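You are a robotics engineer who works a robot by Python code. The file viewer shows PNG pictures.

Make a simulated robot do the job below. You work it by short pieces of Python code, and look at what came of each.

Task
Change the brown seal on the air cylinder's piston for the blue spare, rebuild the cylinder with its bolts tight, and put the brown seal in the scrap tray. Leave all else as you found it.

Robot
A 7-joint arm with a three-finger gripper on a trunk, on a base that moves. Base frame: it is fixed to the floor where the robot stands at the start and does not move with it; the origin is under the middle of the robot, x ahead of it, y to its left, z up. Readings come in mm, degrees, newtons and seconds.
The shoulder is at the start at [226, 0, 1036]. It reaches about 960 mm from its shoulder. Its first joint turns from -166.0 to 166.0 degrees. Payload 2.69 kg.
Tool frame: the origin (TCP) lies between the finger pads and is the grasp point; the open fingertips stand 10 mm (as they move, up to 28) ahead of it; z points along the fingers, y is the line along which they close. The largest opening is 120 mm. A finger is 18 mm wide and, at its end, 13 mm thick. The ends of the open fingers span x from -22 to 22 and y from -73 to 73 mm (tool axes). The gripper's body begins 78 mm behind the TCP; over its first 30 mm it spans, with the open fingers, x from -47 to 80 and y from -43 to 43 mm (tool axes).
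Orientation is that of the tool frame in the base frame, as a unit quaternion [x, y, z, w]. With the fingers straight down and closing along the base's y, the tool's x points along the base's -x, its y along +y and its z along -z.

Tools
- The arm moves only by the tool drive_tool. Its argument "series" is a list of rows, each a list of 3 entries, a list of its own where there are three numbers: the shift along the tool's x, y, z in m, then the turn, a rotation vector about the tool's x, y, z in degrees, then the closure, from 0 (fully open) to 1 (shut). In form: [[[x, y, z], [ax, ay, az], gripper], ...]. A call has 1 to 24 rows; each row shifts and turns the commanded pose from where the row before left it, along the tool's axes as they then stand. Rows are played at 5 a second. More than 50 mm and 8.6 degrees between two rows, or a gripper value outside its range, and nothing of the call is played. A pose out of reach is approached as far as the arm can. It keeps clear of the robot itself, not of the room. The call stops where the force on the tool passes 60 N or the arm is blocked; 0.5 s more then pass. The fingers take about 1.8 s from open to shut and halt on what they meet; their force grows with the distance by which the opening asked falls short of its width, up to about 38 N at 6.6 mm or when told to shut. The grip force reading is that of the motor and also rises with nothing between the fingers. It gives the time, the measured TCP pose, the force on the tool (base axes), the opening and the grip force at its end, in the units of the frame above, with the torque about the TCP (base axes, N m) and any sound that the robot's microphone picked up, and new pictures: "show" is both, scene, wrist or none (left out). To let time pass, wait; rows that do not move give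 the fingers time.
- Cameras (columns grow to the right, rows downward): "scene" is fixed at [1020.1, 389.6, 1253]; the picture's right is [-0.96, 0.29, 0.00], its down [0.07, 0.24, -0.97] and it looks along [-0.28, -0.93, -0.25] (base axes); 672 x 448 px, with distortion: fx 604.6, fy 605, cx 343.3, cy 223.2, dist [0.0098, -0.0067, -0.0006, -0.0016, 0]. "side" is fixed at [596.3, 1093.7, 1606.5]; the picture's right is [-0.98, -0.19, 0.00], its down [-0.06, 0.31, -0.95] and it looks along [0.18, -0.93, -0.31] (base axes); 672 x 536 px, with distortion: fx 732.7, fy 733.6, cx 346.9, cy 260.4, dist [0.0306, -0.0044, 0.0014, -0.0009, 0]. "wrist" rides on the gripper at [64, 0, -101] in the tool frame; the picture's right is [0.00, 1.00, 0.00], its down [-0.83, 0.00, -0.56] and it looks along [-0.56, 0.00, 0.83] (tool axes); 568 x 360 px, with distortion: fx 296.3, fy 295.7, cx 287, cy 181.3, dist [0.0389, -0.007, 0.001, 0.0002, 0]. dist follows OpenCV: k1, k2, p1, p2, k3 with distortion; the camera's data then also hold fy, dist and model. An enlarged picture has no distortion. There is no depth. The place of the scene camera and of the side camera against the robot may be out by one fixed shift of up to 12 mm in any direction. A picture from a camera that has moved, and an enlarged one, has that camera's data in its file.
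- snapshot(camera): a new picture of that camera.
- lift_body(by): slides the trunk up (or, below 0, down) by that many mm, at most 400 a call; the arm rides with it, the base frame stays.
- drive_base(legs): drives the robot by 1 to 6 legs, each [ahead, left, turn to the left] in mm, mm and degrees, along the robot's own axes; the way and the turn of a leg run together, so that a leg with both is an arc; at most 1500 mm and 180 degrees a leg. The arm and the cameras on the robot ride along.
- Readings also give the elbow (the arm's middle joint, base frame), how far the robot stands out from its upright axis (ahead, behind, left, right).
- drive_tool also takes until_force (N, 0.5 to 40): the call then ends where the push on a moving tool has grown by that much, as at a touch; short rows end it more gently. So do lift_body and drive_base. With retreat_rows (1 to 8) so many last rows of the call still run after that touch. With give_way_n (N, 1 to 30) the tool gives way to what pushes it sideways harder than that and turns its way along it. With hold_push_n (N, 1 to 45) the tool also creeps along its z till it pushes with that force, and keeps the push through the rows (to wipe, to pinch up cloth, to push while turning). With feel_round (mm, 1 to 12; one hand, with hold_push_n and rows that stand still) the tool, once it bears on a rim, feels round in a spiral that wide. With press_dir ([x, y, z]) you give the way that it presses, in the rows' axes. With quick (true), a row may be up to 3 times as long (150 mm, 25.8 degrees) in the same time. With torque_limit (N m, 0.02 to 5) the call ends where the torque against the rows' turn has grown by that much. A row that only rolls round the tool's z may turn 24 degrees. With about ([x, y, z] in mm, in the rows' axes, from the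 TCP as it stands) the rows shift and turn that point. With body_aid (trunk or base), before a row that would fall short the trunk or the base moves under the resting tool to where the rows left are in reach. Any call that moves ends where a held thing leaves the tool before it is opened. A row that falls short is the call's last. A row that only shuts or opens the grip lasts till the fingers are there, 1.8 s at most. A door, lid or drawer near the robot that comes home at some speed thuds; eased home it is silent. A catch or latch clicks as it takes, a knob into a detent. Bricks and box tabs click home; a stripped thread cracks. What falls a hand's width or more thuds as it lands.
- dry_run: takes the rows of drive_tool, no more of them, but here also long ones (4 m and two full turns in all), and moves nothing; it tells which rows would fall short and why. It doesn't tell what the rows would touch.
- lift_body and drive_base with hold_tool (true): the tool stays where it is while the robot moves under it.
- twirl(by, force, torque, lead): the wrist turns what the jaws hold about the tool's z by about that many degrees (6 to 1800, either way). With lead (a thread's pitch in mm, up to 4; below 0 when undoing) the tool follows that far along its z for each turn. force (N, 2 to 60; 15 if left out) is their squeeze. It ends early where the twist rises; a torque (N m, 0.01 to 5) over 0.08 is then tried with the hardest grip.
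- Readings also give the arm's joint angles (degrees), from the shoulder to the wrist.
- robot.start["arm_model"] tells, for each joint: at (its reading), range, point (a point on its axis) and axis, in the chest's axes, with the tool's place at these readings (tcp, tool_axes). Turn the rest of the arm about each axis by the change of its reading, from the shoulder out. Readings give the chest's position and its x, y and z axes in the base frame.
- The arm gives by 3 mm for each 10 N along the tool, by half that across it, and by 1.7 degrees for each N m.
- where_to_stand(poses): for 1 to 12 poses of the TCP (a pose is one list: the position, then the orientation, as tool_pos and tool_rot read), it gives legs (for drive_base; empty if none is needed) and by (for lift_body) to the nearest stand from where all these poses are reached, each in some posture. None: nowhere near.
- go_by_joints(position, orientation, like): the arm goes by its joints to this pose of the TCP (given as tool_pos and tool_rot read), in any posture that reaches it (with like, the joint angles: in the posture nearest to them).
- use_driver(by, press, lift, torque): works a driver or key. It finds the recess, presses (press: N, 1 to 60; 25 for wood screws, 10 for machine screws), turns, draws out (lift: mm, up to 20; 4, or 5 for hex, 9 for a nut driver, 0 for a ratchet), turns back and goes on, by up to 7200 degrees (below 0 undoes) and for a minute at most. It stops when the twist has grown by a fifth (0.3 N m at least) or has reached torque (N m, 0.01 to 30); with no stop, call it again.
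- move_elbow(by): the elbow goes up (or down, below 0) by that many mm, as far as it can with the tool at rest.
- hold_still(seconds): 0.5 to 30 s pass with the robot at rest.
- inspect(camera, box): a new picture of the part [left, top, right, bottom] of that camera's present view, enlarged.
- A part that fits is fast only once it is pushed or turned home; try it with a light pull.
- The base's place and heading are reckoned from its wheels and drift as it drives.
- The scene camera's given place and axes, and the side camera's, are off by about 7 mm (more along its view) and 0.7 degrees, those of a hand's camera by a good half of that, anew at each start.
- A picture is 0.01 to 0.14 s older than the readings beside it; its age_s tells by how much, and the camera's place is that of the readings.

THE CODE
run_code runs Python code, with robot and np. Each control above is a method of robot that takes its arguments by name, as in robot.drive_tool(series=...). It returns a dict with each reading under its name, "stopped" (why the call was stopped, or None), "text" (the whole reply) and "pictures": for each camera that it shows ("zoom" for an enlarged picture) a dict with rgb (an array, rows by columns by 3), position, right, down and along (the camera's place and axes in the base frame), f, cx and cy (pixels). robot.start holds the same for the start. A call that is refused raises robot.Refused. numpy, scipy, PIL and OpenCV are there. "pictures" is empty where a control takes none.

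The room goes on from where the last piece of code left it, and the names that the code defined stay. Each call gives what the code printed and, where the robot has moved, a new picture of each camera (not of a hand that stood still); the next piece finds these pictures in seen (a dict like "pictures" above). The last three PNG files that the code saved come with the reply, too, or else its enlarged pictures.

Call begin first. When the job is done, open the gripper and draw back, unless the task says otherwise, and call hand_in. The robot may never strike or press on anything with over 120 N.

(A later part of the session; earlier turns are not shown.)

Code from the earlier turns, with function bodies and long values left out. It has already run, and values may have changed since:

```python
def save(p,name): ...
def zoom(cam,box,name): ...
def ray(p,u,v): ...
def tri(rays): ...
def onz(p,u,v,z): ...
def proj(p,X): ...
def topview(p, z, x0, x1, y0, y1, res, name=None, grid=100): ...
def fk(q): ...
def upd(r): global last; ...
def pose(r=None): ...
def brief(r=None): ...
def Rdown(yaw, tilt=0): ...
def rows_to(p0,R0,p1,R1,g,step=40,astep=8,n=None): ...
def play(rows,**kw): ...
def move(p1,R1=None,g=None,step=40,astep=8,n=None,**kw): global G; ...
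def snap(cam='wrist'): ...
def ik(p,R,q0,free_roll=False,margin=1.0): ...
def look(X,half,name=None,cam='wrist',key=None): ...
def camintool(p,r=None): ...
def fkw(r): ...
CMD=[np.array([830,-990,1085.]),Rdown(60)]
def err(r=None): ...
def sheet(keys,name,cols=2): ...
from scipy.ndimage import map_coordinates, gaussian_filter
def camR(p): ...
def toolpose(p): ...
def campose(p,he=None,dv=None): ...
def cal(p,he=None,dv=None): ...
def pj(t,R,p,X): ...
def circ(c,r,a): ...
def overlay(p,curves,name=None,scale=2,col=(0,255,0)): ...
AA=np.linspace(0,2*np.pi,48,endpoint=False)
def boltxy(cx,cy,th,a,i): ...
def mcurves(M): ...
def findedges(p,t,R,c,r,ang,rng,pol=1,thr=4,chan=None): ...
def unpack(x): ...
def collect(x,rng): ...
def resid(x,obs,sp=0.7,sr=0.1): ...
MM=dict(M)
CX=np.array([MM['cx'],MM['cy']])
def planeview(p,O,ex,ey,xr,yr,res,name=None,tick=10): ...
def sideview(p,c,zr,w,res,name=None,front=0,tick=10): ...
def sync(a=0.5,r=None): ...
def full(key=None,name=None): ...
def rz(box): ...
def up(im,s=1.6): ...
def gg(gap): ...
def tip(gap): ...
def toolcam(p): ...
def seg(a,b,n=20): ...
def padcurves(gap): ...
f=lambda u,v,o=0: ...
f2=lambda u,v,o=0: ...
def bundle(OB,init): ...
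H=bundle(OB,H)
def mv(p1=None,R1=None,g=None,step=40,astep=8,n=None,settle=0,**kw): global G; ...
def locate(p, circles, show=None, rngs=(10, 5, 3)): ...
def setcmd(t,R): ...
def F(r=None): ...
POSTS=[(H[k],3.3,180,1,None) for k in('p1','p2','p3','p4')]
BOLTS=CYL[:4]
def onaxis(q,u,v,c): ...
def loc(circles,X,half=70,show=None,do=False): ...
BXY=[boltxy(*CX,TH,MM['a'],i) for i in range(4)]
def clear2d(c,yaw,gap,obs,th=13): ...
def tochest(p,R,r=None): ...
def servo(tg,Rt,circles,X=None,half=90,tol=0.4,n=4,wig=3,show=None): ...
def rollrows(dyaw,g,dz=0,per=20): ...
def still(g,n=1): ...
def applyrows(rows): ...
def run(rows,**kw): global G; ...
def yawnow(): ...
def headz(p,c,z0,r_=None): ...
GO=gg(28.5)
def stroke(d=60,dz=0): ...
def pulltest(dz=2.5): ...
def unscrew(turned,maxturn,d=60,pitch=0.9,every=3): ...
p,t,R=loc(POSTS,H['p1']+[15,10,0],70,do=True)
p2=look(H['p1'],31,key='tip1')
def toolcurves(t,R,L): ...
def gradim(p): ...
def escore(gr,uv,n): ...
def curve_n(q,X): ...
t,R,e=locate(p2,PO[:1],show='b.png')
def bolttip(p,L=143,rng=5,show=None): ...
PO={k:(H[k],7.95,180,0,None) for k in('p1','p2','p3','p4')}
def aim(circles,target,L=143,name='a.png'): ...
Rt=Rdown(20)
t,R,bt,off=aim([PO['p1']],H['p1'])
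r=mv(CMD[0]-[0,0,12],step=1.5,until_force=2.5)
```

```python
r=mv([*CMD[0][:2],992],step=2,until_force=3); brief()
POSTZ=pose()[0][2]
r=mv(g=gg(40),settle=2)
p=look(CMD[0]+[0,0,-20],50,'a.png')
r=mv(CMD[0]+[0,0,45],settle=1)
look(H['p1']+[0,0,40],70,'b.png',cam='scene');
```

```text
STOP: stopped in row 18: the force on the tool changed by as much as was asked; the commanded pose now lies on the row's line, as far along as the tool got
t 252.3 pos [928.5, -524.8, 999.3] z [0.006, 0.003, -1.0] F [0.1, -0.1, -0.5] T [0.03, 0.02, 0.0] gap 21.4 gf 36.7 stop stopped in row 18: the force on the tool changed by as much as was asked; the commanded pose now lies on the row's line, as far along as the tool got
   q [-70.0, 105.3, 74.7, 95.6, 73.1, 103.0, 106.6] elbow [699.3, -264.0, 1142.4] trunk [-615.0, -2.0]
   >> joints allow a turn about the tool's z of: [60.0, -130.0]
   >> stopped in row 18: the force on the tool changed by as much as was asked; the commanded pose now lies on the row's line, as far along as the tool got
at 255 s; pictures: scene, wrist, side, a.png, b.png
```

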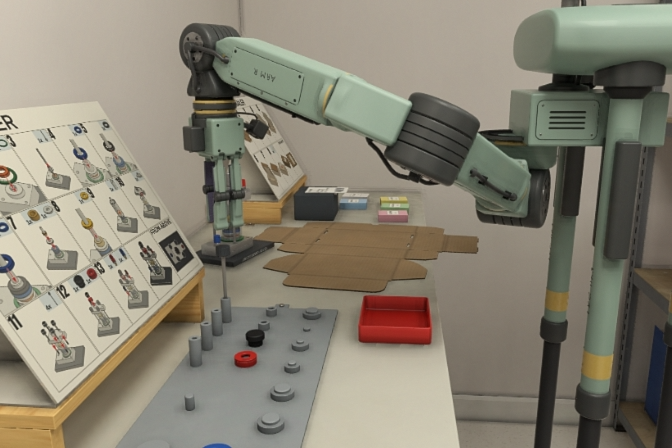

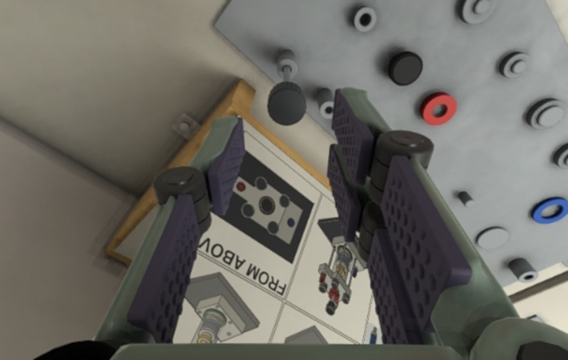

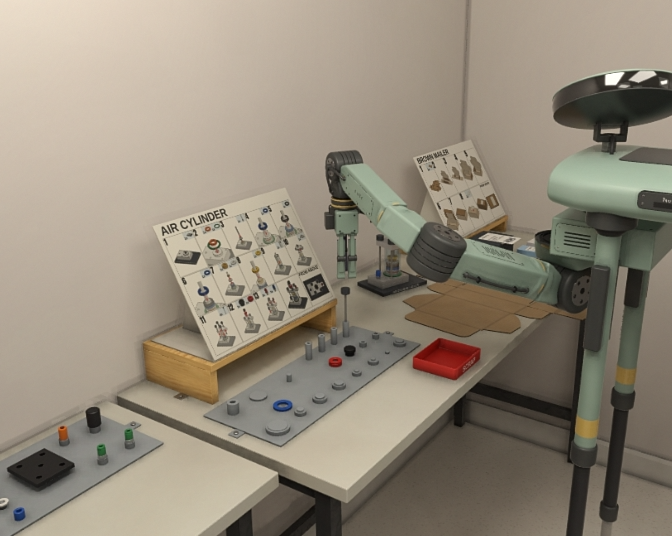

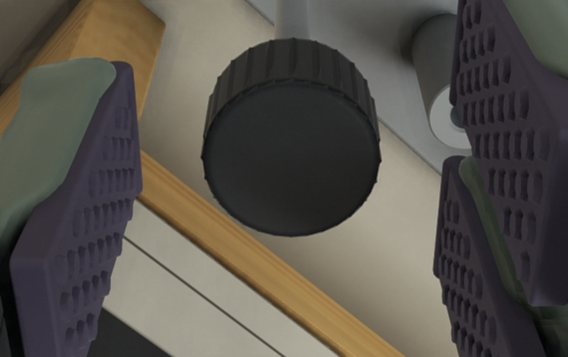

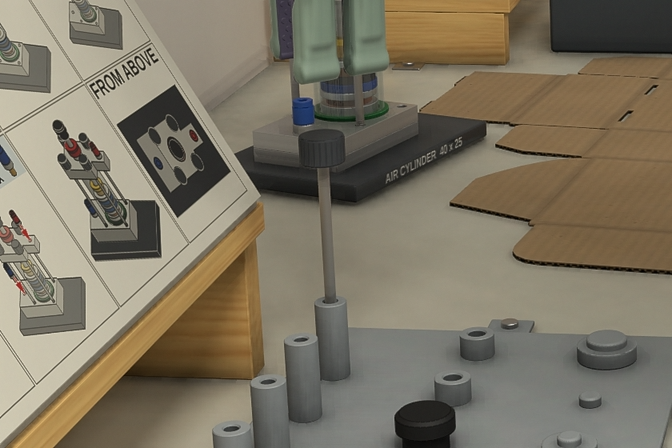

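```python
FITC=(mcurves(MM)[5][0],MM['rr'],80,1,[0,1,0])
present=[0,1,3]
YR={0:(-45,15),1:(45,105),2:(-8,52),3:(222,278)}
def gobolt(i,z=1022.7):
    C=[BOLTS[j] for j in present]+[FITC]; Rt=Rdown(YR[i][0])
    mv([*BXY[i],1075],Rt,g=GO,settle=3)
    p,t,R=loc(C,[*CX,1005],85,do=True)
    mv([*BXY[i],1040],Rt,step=12,settle=2)
    p,t,R=loc(C,[*BXY[i],1005],110,do=True)
    r=mv([*BXY[i],z],Rt,step=3,until_force=4,settle=2)
    if r['stopped']: raise RuntimeError('touch')
    return servo([*BXY[i],z],Rt,C,half=110,tol=0.6,n=3,show='a.png')
r=mv([880,-640,1080],Rdown(10)); r=mv([860,-800,1085],Rdown(-30))
gobolt(0); brief()
```

```text
true [ 903.26 -910.94 1076.48] true-cmd [-1.33  1.54  1.48] [ 0.03 -0.11 -0.52] rms 0.27
  true [ 904.75 -911.82 1039.48] true-cmd [ 0.17  0.65 -0.52] [ 0.09 -0.21  0.06] rms 0.18
  servo 0 [ 0.33 -0.81  0.23] [-0.18  0.16  0.42] rms 0.17
  servo 1 [ 0.1   0.21 -0.23] [-0.14  0.27 -0.16] rms 0.29
t 263.4 pos [904.2, -912.7, 1021.9] z [-0.003, -0.003, -1.0] F [0.7, 0.2, -0.3] T [0.0, -0.02, -0.04] gap 28.9 gf 0.1 stop None
   q [-10.8, 107.3, 82.0, 54.1, 79.9, 106.4, 155.0] elbow [755.9, -601.8, 1149.9] trunk [-615.0, -2.0]
   >> mean force: [0.13, -0.02, 0.16]
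   >> joints allow a turn about the tool's z of: [10.0, -330.0]
at 263 s; pictures: scene, wrist, side, a.png
```

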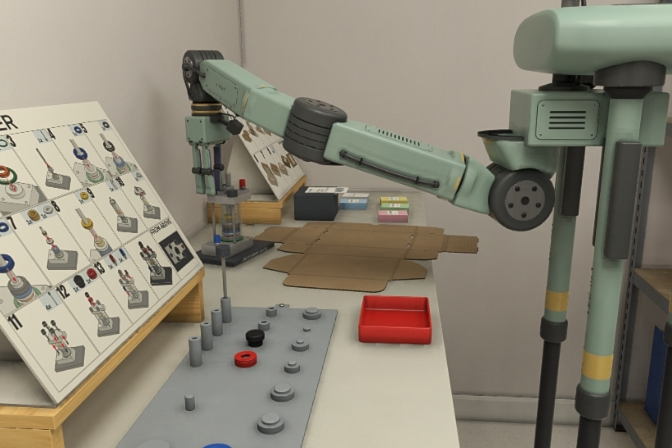

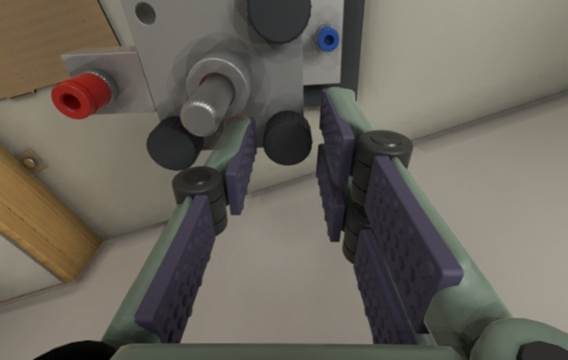

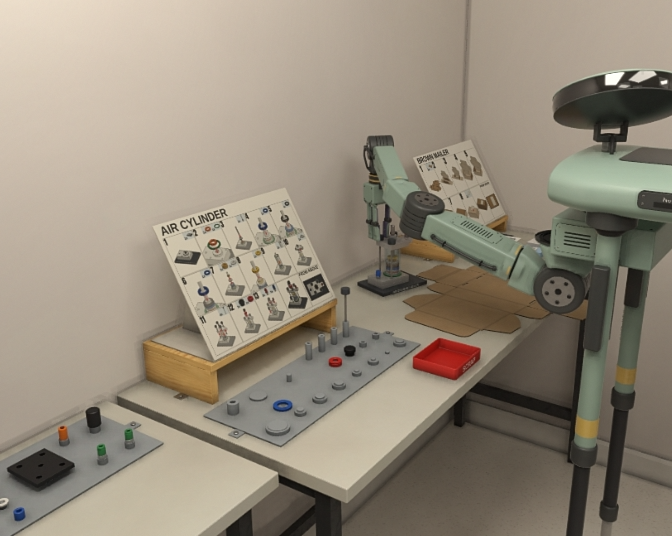

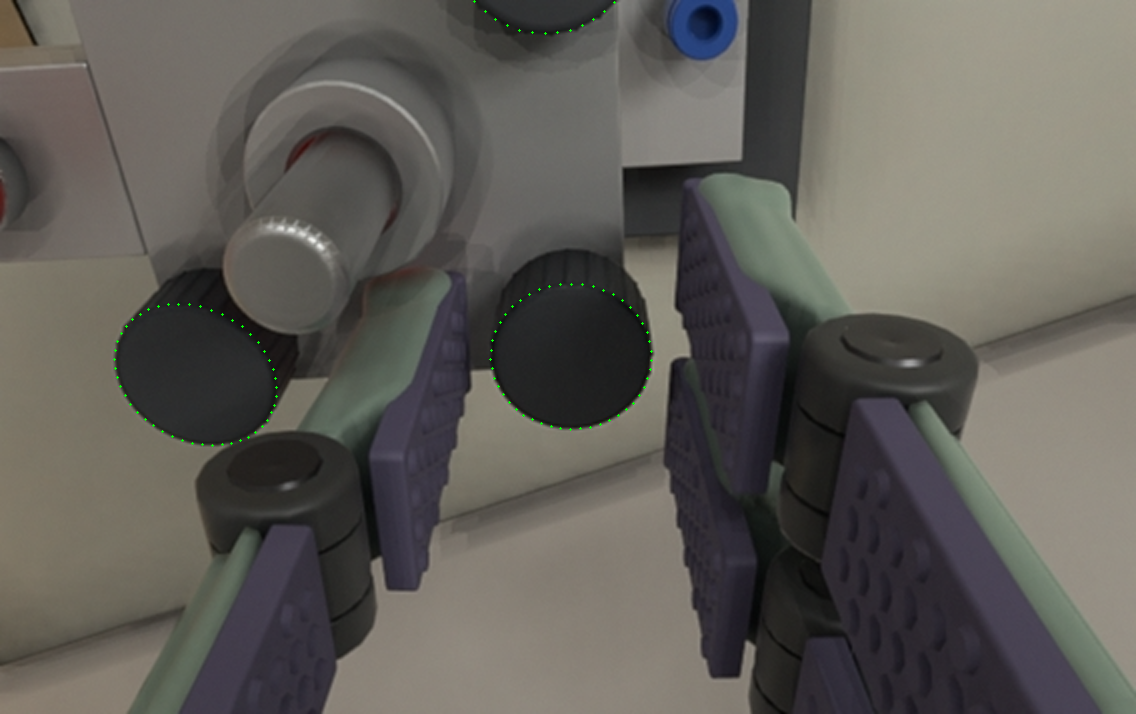

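```python
def undo(i):
    d=YR[i][1]-YR[i][0]
    run(still(1.0,3))
    r=run(rollrows(3,1.0)+still(1.0,2)); print('break',r['ft_torque'],F())
    r=run(rollrows(d-3,1.0)+still(1.0,2)); print('first',r['ft_torque'],F())
    turned=d
    while turned<1100:
        r=stroke(d,0.9*d/360); turned+=d
        if r['stopped']: raise RuntimeError('stop')
    print(turned,r['tool_pos'],F())
    return unscrew(turned,2000,d,every=2)
print(undo(0))
zoom('scene',[200,165,260,255],'b.png');
```

```text
break [0.02, 0.0, -0.03] [ 0.31 -0.2   0.08]
first [0.04, -0.02, -0.01] [ 0.94 -2.18  0.78]
1140 [904.3, -913.1, 1021.9] [ 0.78 -0.7   0.65]
1260 [904.8, -912.8, 1022.6] F [ 2.92 -2.42  1.26] pull [ 2.57 -1.64 -2.91] gap 20.9
1380 [905.9, -912.6, 1022.2] F [ 3.18 -1.62  0.83] pull [ 2.21 -1.55 -3.5 ] gap 20.9
1500 [905.4, -912.8, 1022.0] F [ 0.5  -0.94  0.04] pull [-0.04 -0.03 -0.36] gap 20.9
(1500, True)
at 355 s; pictures: scene, wrist, side, b.png
```

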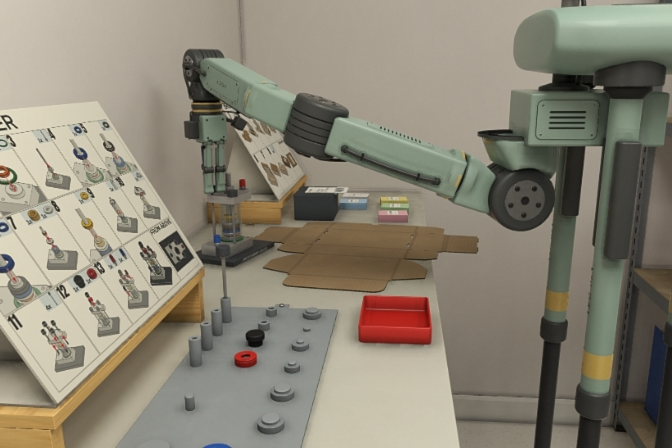

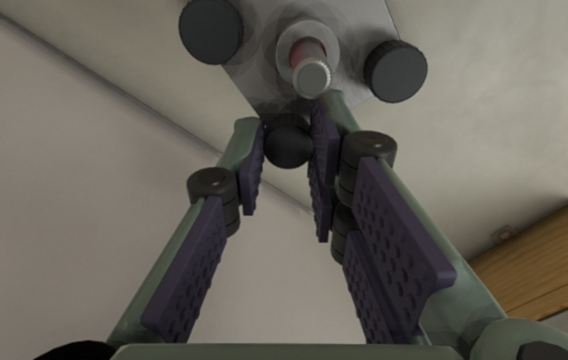

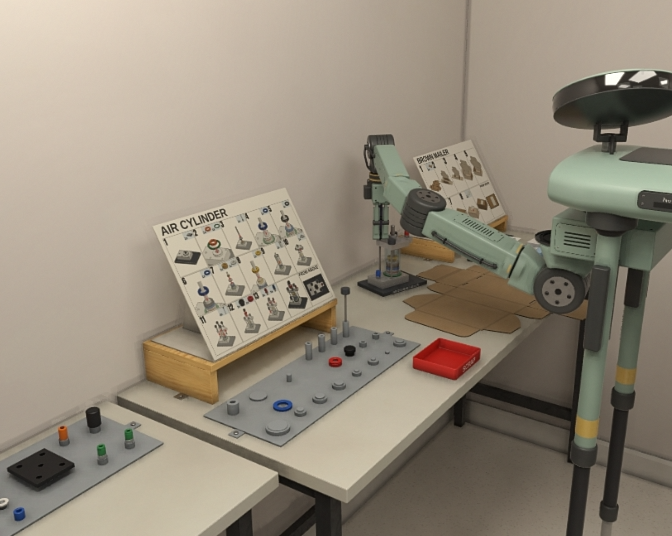

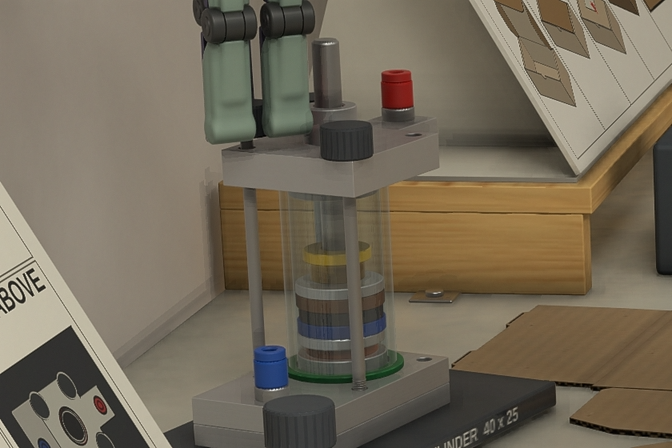

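```python
def liftbolt(i,ztop=1140):
    mv(g=1.0,settle=1); z0=pose()[0][2]; print('z',z0,'cmd',CMD[0]); CMD[0][2]=z0
    r=mv([*CMD[0][:2],z0+15],step=3,until_force=5,settle=2); print(r['tool_pos'],F())
    if r['stopped']: return
    r=mv([*CMD[0][:2],1110],step=6,until_force=5); print(r['tool_pos'],F())
    if r['stopped']: return
    r=mv([*CMD[0][:2],ztop],step=3,until_force=5,settle=2); brief(); print(err())
liftbolt(0)
zoom('scene',[195,160,255,205],'c.png');
```

```text
z 1023.7 cmd [ 904.59 -912.47 1028.8 ]
[904.8, -913.2, 1039.9] [ 0.06  0.05 -0.38]
[906.2, -913.0, 1111.5] [ 0.6 -0.7 -0.5]
t 363.4 pos [905.3, -911.8, 1139.2] z [0.002, 0.0, -1.0] F [-0.4, -1.2, -1.4] T [0.02, -0.05, 0.0] gap 20.9 gf 36.9 stop None
   q [4.7, 118.4, 89.4, 23.1, 78.7, 116.1, 110.4] elbow [691.3, -672.4, 1213.7] trunk [-615.0, -2.0]
   >> mean force: [0.12, 0.05, -0.56]
   >> joints allow a turn about the tool's z of: [60.0, -280.0]
(array([ 0.71,  0.67, -0.8 ]), array([ 0.01, -0.11, -0.07]))
at 363 s; pictures: scene, wrist, side, c.png
```

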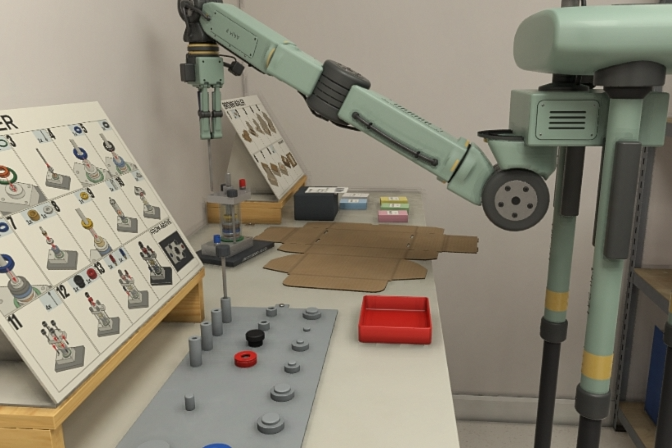

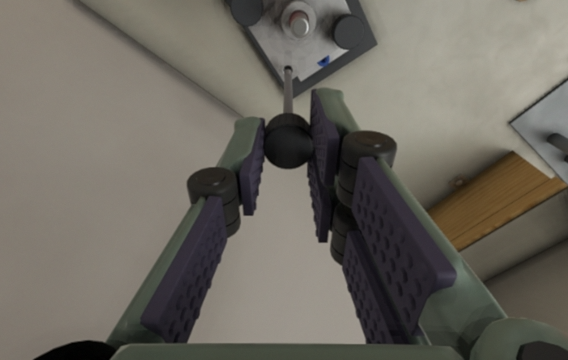

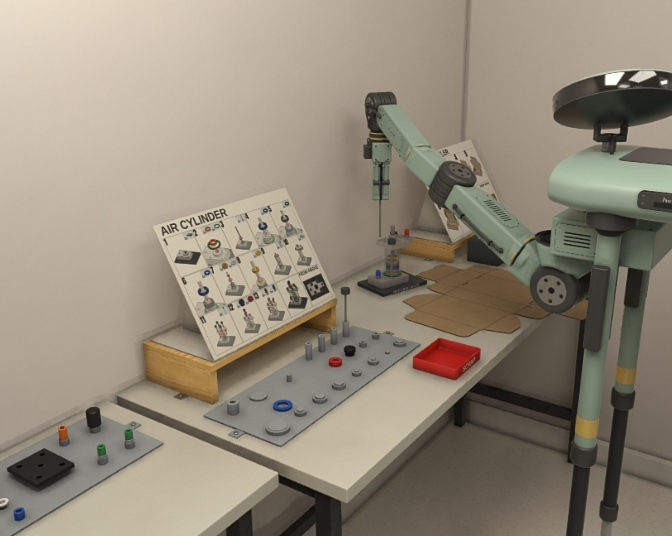

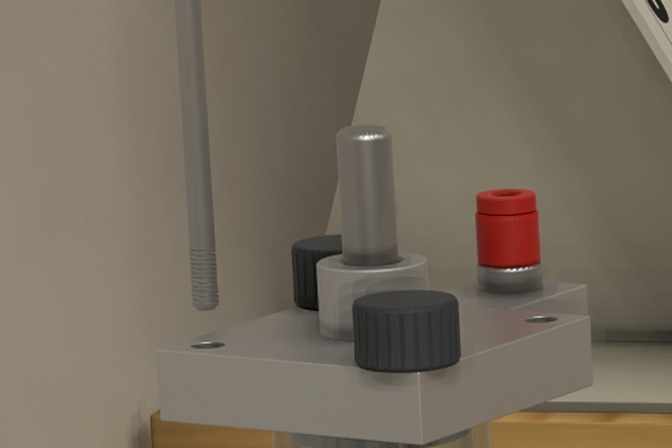

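```python
def meastip(L,name='c.png'):
    p=look(CMD[0]+CMD[1]@[0,0,L-15],31); bt,cv=bolttip(p,L); overlay(toolcam(p),cv,name,scale=1); print('  tip',bt); return bt
def aim2(circles,target,bt,name='a.png'):
    p=look(target,31); t,R,e=locate(p,circles,rngs=(16,8,4))
    overlay(cal(p,dv=p['dv']),toolcurves(t,R,[circ(bt,2.9,AA[::2])])+[circ(c,r_,AA) for c,r_,*_ in circles],name,scale=1)
    off=t+R@bt-target; print('  tip-target',off,'rms',round(e,2),'true-cmd',t-CMD[0])
    return t,R,off
def overhole(circles,target,bt,Rt,h=3,tol=0.6):
    mv(target+[0,0,9]-Rt@bt,Rt,settle=3,step=15)
    for k in range(5):
        t,R,off=aim2(circles,target,bt)
        if k and np.hypot(*off[:2])<tol: break
        setcmd(t,R)
        if k: mv(target+[0,0,h+3]-Rt@bt,Rt)
        mv(target+[0,0,h]-Rt@bt,Rt,settle=3)
    return off
def topost(k,L):
    Rt=Rdown(60)
    mv([850,-700,1140],Rdown(45),settle=3); bt=meastip(L)
    mv([*H[k][:2],1135],Rt); mv([*H[k][:2],1065],step=25)
    overhole([PO[k]],H[k],bt,Rt)
    r=mv(CMD[0]-[0,0,12],step=1.5,until_force=2.5); print(r['tool_pos'],F())
    if r['stopped']: return False
    r=mv([*CMD[0][:2],850+L],step=2,until_force=3); print('bottom',pose()[0][2]-L,F())
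    return True
r=mv([912,-860,1140],step=15)
ok=topost('p2',140.5)
look(H['p2']+[0,0,40],70,'b.png',cam='scene');
```

```text
tip [ -0.4    0.45 140.5 ]
  tip-target [ 1.71 -1.11  9.89] rms 0.7 true-cmd [ 1.53 -1.17  0.89]
  tip-target [ 0.   -0.54  2.45] rms 0.65 true-cmd [-0.14 -0.61 -0.55]
[949.3, -479.3, 1024.8] [ 0.5  0.6 -1.1]
  STOP: stopped in row 17: the force on the tool changed by as much as was asked; the commanded pose now lies on the row's line, as far along as the tool got
bottom 857.5 [-0.6 -1.4 -0.2]
at 378 s; pictures: scene, wrist, side, c.png, a.png, b.png
```

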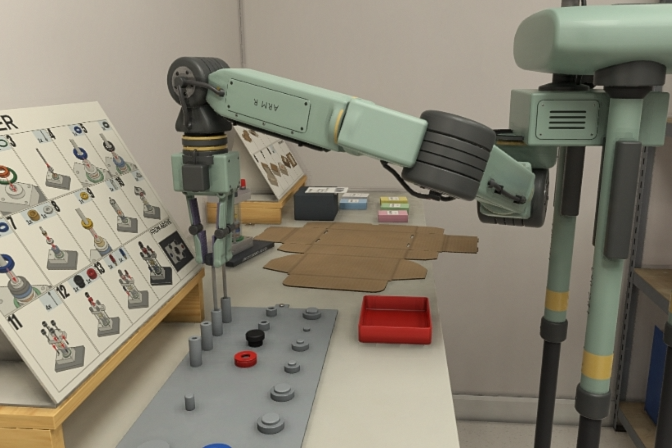

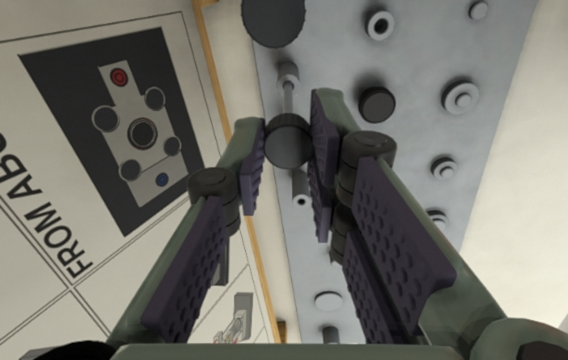

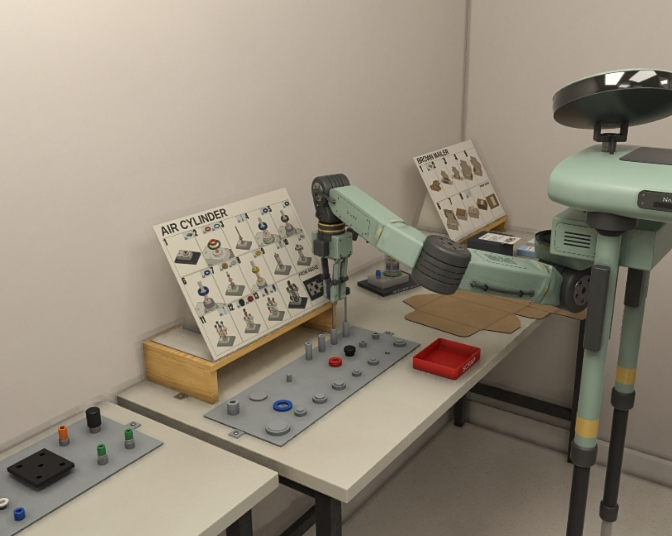

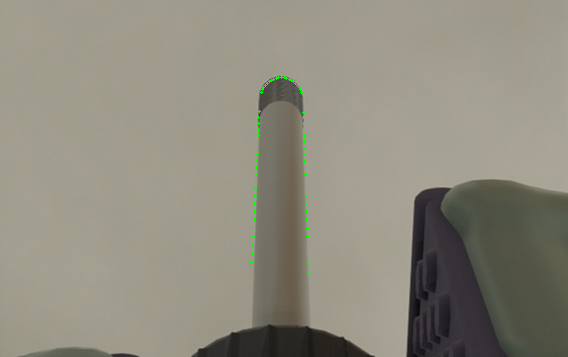

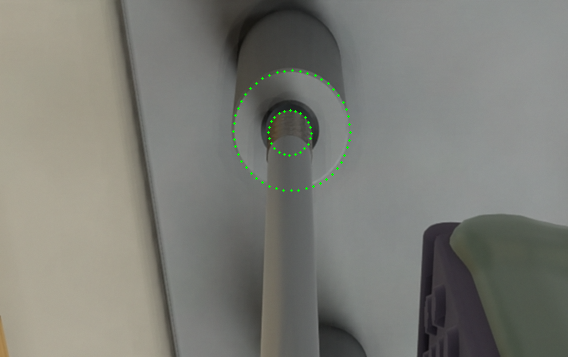

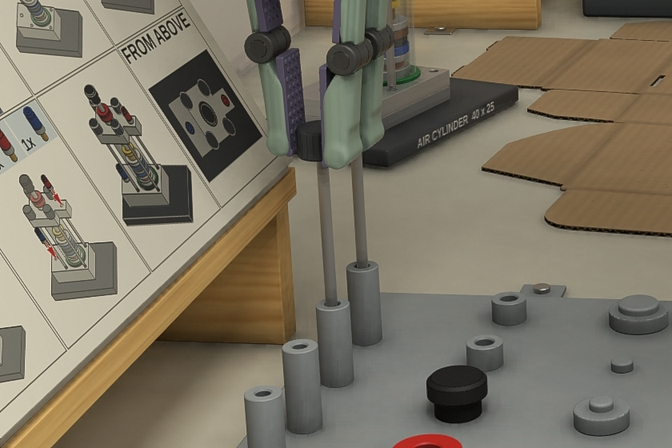

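```python
def leavepost():
    mv(g=gg(34),settle=2); mv(CMD[0]+[0,0,70],step=25)
leavepost()
present=[1,3]
r=mv([860,-620,1080],Rdown(90)); r=mv([830,-760,1085],Rdown(150));r=mv([835,-880,1085],Rdown(215),settle=2); brief()
r=mv([*BXY[3],1080],Rdown(222),settle=2); brief()
```

```text
t 386.4 pos [832.9, -879.6, 1084.4] z [-0.004, 0.001, -1.0] F [-0.5, -0.2, 0.8] T [0.0, -0.01, 0.01] gap 34.0 gf 0.1 stop None
   q [-19.8, 118.2, 83.0, 70.5, 64.8, 105.1, -114.9] elbow [744.1, -546.8, 1210.6] trunk [-616.0, -3.0]
   >> mean force: [0.24, -0.33, -0.11]
   >> joints allow a turn about the tool's z of: [290.0, -60.0]
t 387.6 pos [869.6, -950.3, 1079.5] z [-0.002, -0.001, -1.0] F [0.6, 0.2, -0.3] T [0.0, -0.03, 0.0] gap 34.0 gf 0.1 stop None
   q [-1.3, 116.0, 91.4, 43.2, 70.5, 107.7, -110.4] elbow [717.0, -645.5, 1196.6] trunk [-616.0, -3.0]
   >> mean force: [0.75, -0.44, 0.32]
   >> joints allow a turn about the tool's z of: [280.0, -60.0]
at 388 s; pictures: scene, wrist, side
```

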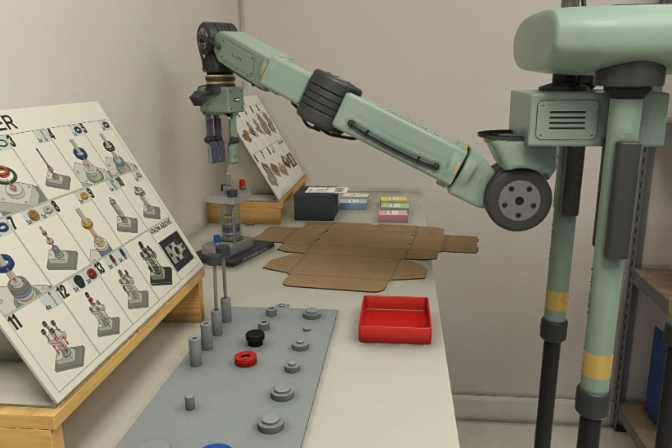

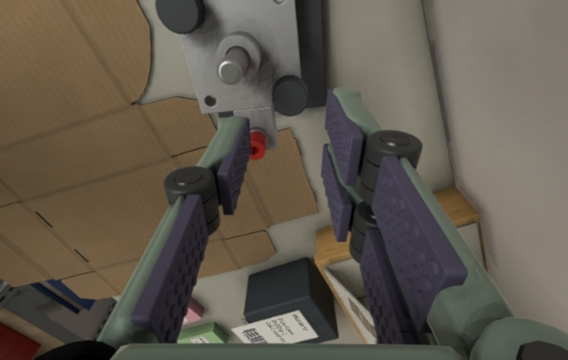

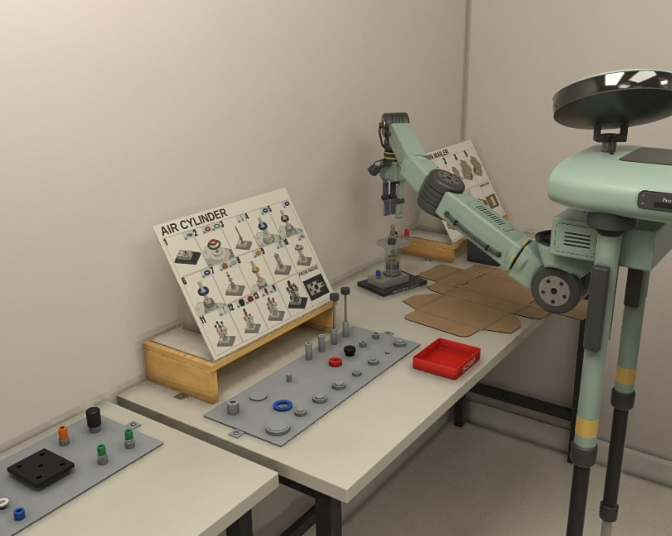

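```python
YR[3]=(224,274)
HOLES=[(np.r_[BXY[j],991.0],3.6,180,0,None) for j in range(4)]
def refs(): return [BOLTS[j] if j in present else HOLES[j] for j in range(4)]+[FITC]
def gobolt(i,z=1022.7):
    C=refs(); Rt=Rdown(YR[i][0])
    mv([*BXY[i],1075],Rt,g=GO,settle=3)
    p,t,R=loc(C,[*CX,1005],85,do=True,show='b.png')
    mv([*BXY[i],1042],Rt,step=12,settle=2)
    p,t,R=loc(C,[*BXY[i],1005],110,do=True)
    r=mv([*BXY[i],z],Rt,step=3,until_force=4,settle=2)
    if r['stopped']: raise RuntimeError('touch')
    return servo([*BXY[i],z],Rt,C,half=110,tol=0.6,n=3,show='a.png')
gobolt(3); brief()
```

```text
true [ 868.69 -950.79 1074.71] true-cmd [-1.61  0.39 -0.29] [ 0.04 -0.03 -0.31] rms 0.31
  true [ 869.68 -951.24 1042.48] true-cmd [-0.62 -0.06  0.48] [ 0.17 -0.08  0.18] rms 0.22
  servo 0 [0.29 0.27 0.07] [-0.15  0.12 -0.09] rms 0.31
t 391.5 pos [872.1, -950.4, 1022.7] z [-0.003, -0.003, -1.0] F [0.1, -0.3, 0.9] T [0.03, -0.01, 0.0] gap 28.6 gf 0.2 stop None
   q [-6.0, 112.3, 91.8, 53.2, 70.7, 101.6, -116.9] elbow [736.7, -624.4, 1171.3] trunk [-616.0, -3.0]
   >> mean force: [0.23, -0.03, -0.39]
   >> joints allow a turn about the tool's z of: [290.0, -60.0]
at 392 s; pictures: scene, wrist, side, b.png, a.png
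```

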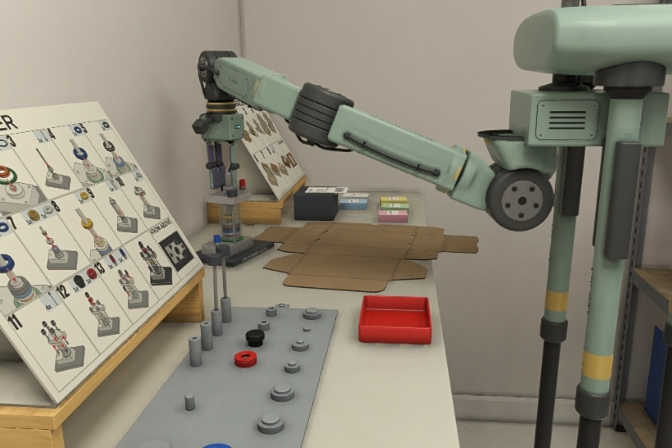

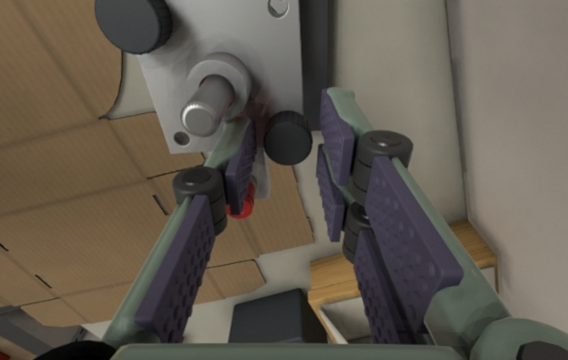

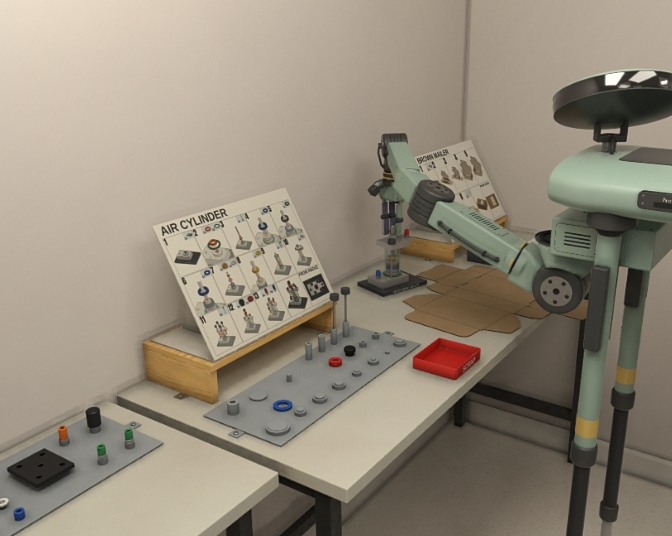

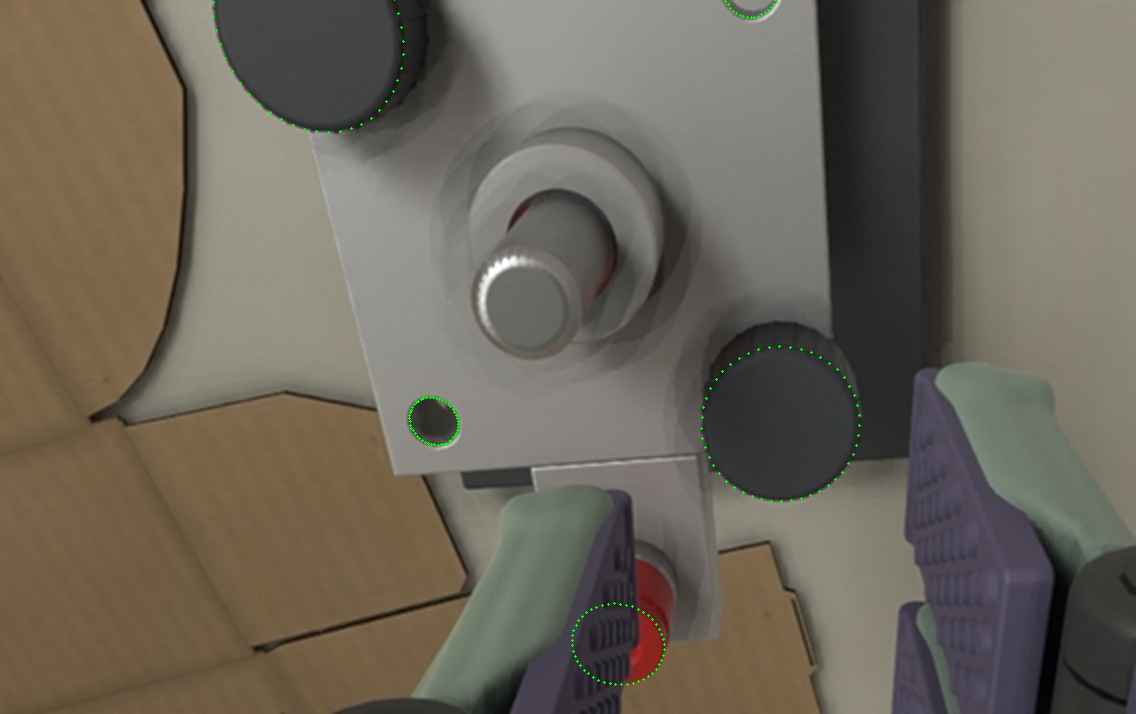

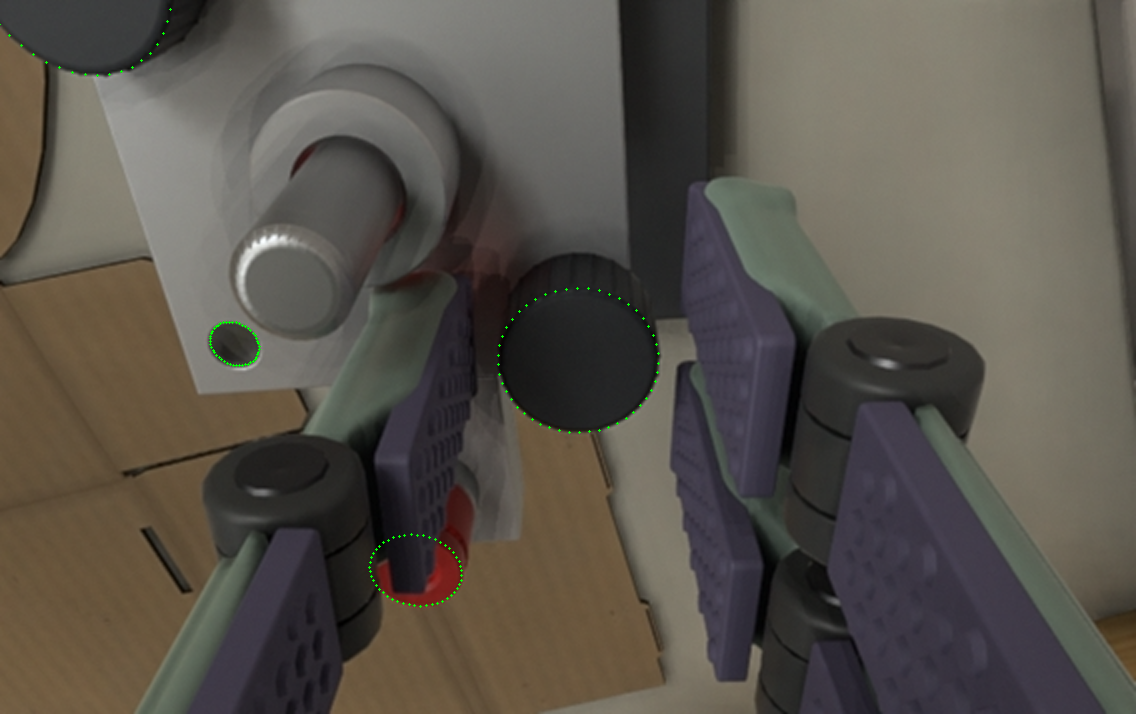

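```python
res=undo(3); print(res)
if res[1]:
    liftbolt(3,1138)
zoom('scene',[195,160,255,205],'c.png');
```

```text
break [0.01, -0.02, -0.05] [0.21 0.24 0.23]
first [-0.02, -0.04, -0.07] [-2.87  1.67  0.2 ]
1100 [871.2, -950.5, 1024.5] [-1.96  1.28  0.28]
1200 [871.3, -950.7, 1024.6] F [-2.65  1.75 -0.13] pull [-1.81  0.98 -4.43] gap 20.9
1300 [869.5, -950.0, 1023.1] F [-3.1   4.33  0.45] pull [-3.77  2.28 -3.79] gap 21.1
1400 [870.7, -950.1, 1024.2] F [-2.41  1.15 -0.01] pull [-3.5   1.72 -3.72] gap 20.9
1500 [870.5, -950.9, 1021.7] F [-0.64 -0.22 -0.09] pull [-0.1   0.16 -0.69] gap 20.5
(1500, True)
z 1024.1 cmd [ 870.3  -951.18 1028.83]
[871.1, -950.1, 1039.8] [ 0.09 -0.21 -0.49]
[869.7, -949.4, 1110.8] [-0.1  0.2 -1. ]
t 509.7 pos [870.0, -950.3, 1139.3] z [-0.007, -0.004, -1.0] F [0.4, 0.1, 0.3] T [-0.02, 0.0, 0.03] gap 20.5 gf 37.1 stop None
   q [11.1, 119.5, 97.6, 19.6, 71.9, 115.2, -150.7] elbow [667.9, -699.6, 1211.4] trunk [-616.0, -3.0]
   >> mean force: [0.3, 0.07, -0.78]
   >> joints allow a turn about the tool's z of: [320.0, -20.0]
(array([-0.3 ,  0.88,  1.3 ]), array([-0.26,  0.4 , -0.44]))
at 510 s; pictures: scene, wrist, side, c.png
```

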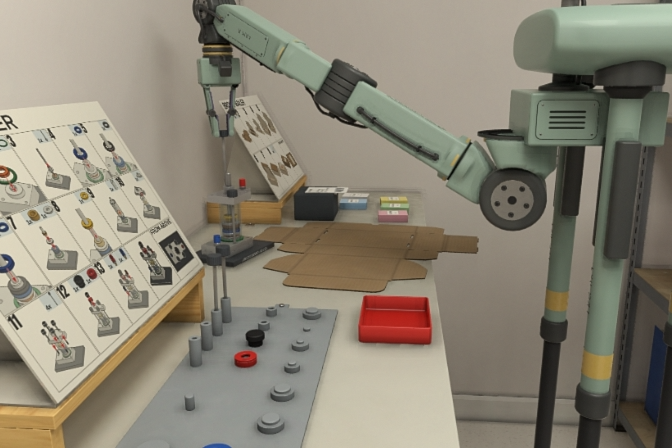

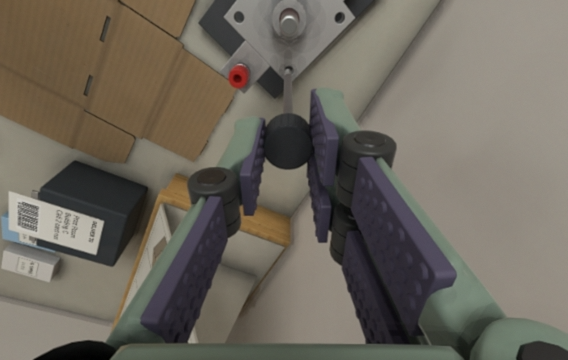

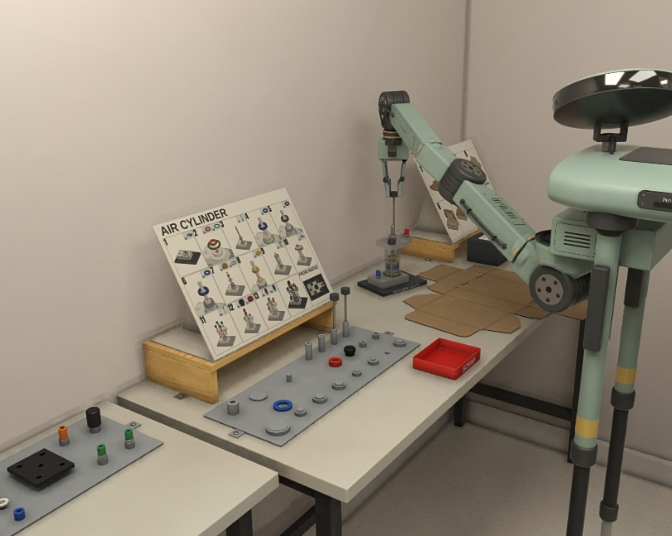

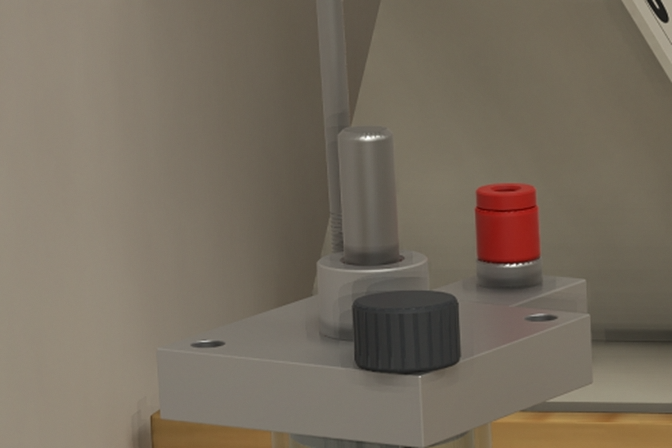

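```python
zoom('side',[372,215,417,255],'b.png'); look([*BXY[3],1000],40,'a.png');
r=mv([*(BXY[3]+0.25*(BXY[2]-BXY[3])),1140],step=2,until_force=2,settle=2); brief()
look([*BXY[3],1000],40,'c.png');
```

```text
t 511.7 pos [861.8, -942.0, 1141.7] z [-0.007, -0.004, -1.0] F [-0.4, 0.1, -0.4] T [0.01, -0.01, 0.0] gap 20.5 gf 37.4 stop None
   q [4.1, 120.9, 94.4, 31.7, 68.6, 113.6, -157.0] elbow [688.9, -666.9, 1223.7] trunk [-616.0, -3.0]
   >> mean force: [-0.12, -0.05, -0.43]
   >> joints allow a turn about the tool's z of: [330.0, -10.0]
at 512 s; pictures: scene, wrist, side, b.png, a.png, c.png
```

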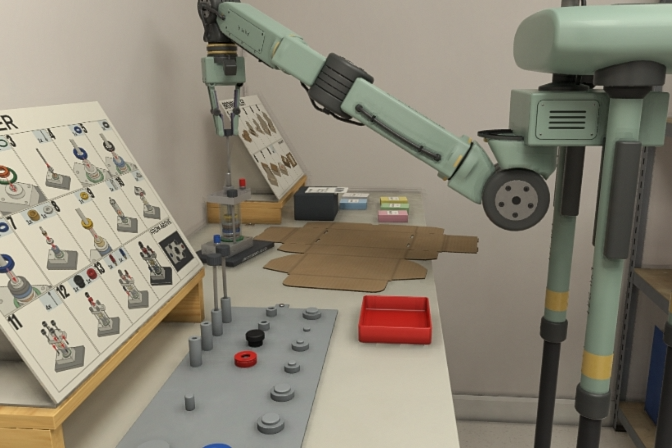

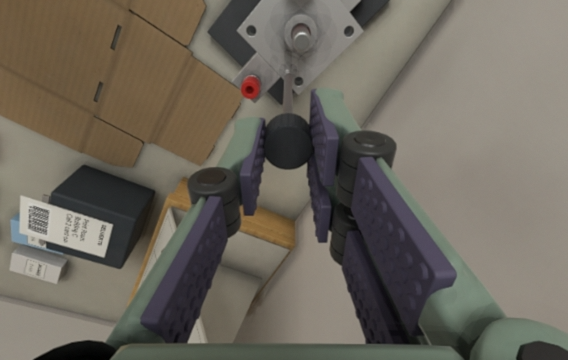

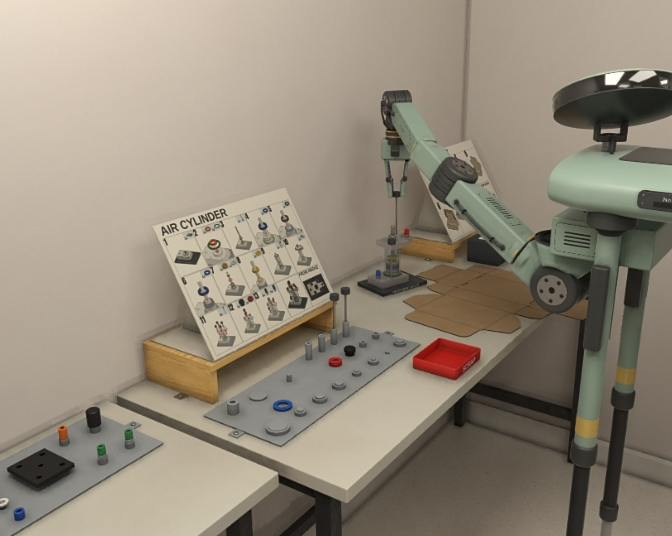

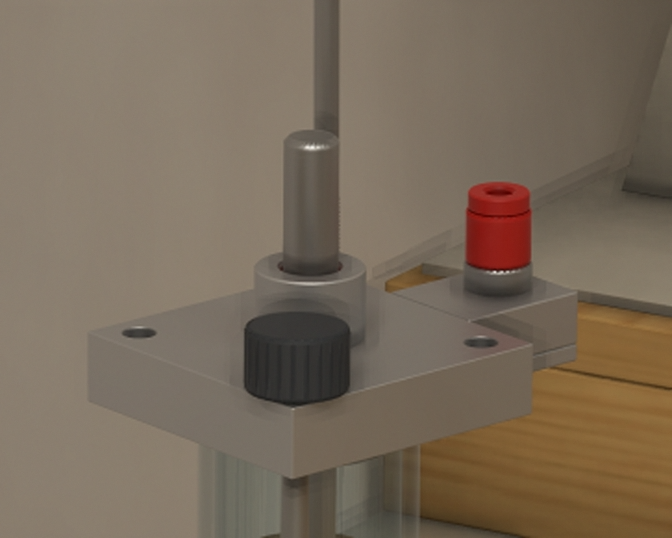

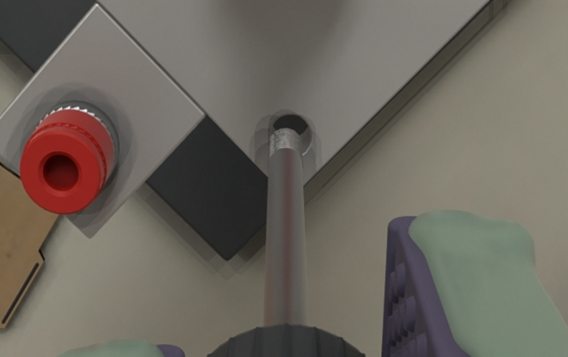

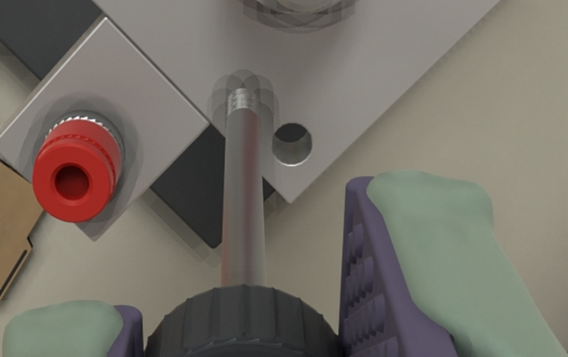

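```python
r=mv([*BXY[2],1142],Rdown(250),step=6,astep=4)
r=mv([790,-880,1142],Rdown(200),step=15)
r=mv([790,-780,1140],Rdown(110))
ok=topost('p3',140.5)
look(H['p3']+[0,0,40],70,'b.png',cam='scene');
```

```text
tip [ -0.2   0.3 140.5]
  tip-target [ 0.6  -1.99  7.35] rms 0.73 true-cmd [ 1.46 -1.04 -1.65]
  tip-target [0.32 0.2  3.62] rms 0.75 true-cmd [-0.34  0.36  0.62]
[969.4, -432.5, 1023.6] [ 0.7 -0.2 -0.6]
  STOP: stopped in row 17: the force on the tool changed by as much as was asked; the commanded pose now lies on the row's line, as far along as the tool got
bottom 856.9 [ 0.8  0.1 -0.6]
at 532 s; pictures: scene, wrist, side, c.png, a.png, b.png
```

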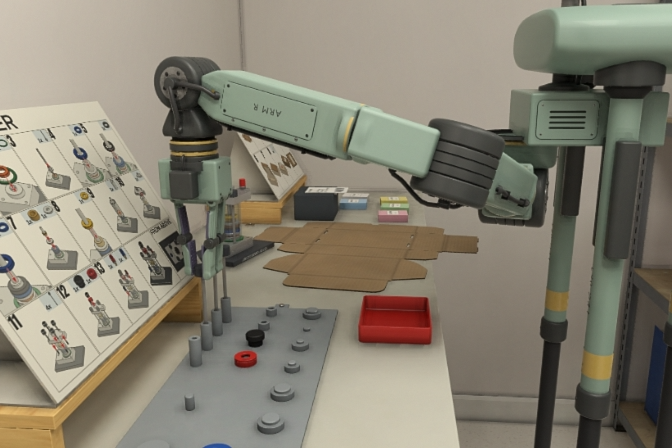

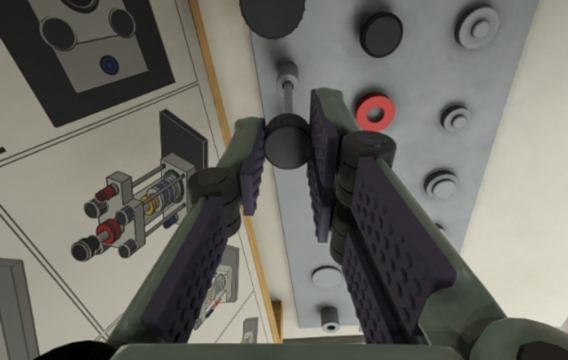

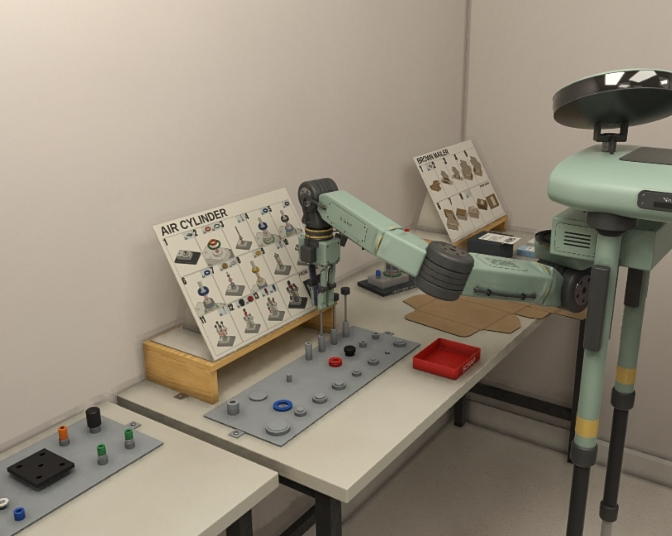

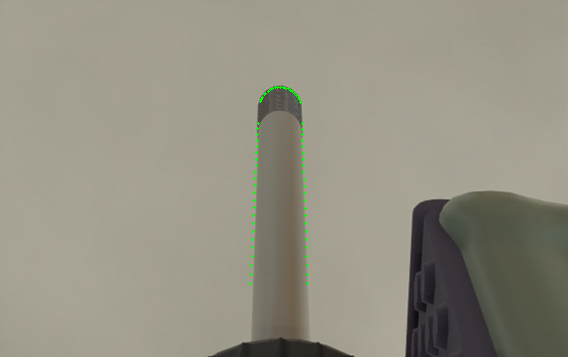

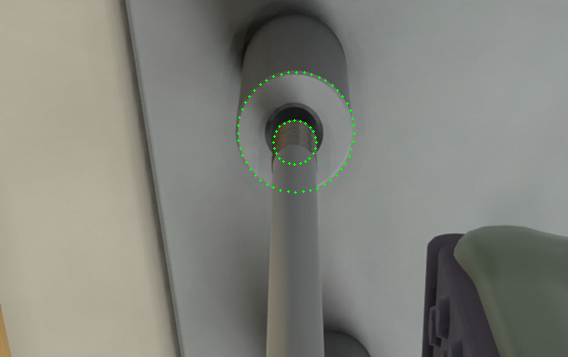

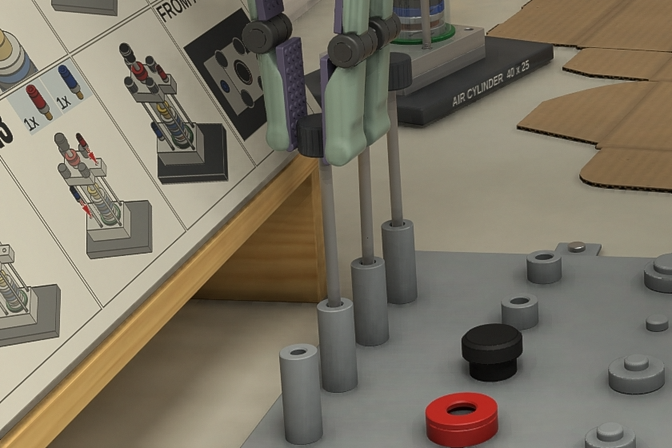

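```python
leavepost(); present=[1]
r=mv([860,-620,1080],Rdown(50)); r=mv([850,-780,1080],Rdown(45))
_refs=refs
def refs(): return [BOLTS[1],HOLES[0],HOLES[2]]
gobolt(1); brief()
refs=_refs
```

```text
true [ 863.81 -877.55 1074.26] true-cmd [-2.07  0.64 -0.74] [ 0.33 -0.24 -0.06] rms 0.52
  true [ 866.26 -876.65 1043.26] true-cmd [0.38 1.53 1.26] [-0.1  -0.12  0.  ] rms 0.47
  servo 0 [-0.02 -0.13  0.13] [ 0.05  0.24 -0.08] rms 0.41
t 541.3 pos [867.0, -876.9, 1024.1] z [-0.004, 0.0, -1.0] F [-0.3, -0.7, -0.5] T [-0.01, 0.0, 0.0] gap 28.4 gf 0.0 stop None
   q [-20.7, 113.1, 86.5, 71.3, 68.6, 100.4, 57.7] elbow [759.3, -543.8, 1182.3] trunk [-616.0, -3.0]
   >> mean force: [0.27, 0.31, 0.3]
   >> joints allow a turn about the tool's z of: [110.0, -230.0]
at 541 s; pictures: scene, wrist, side, b.png, a.png
```

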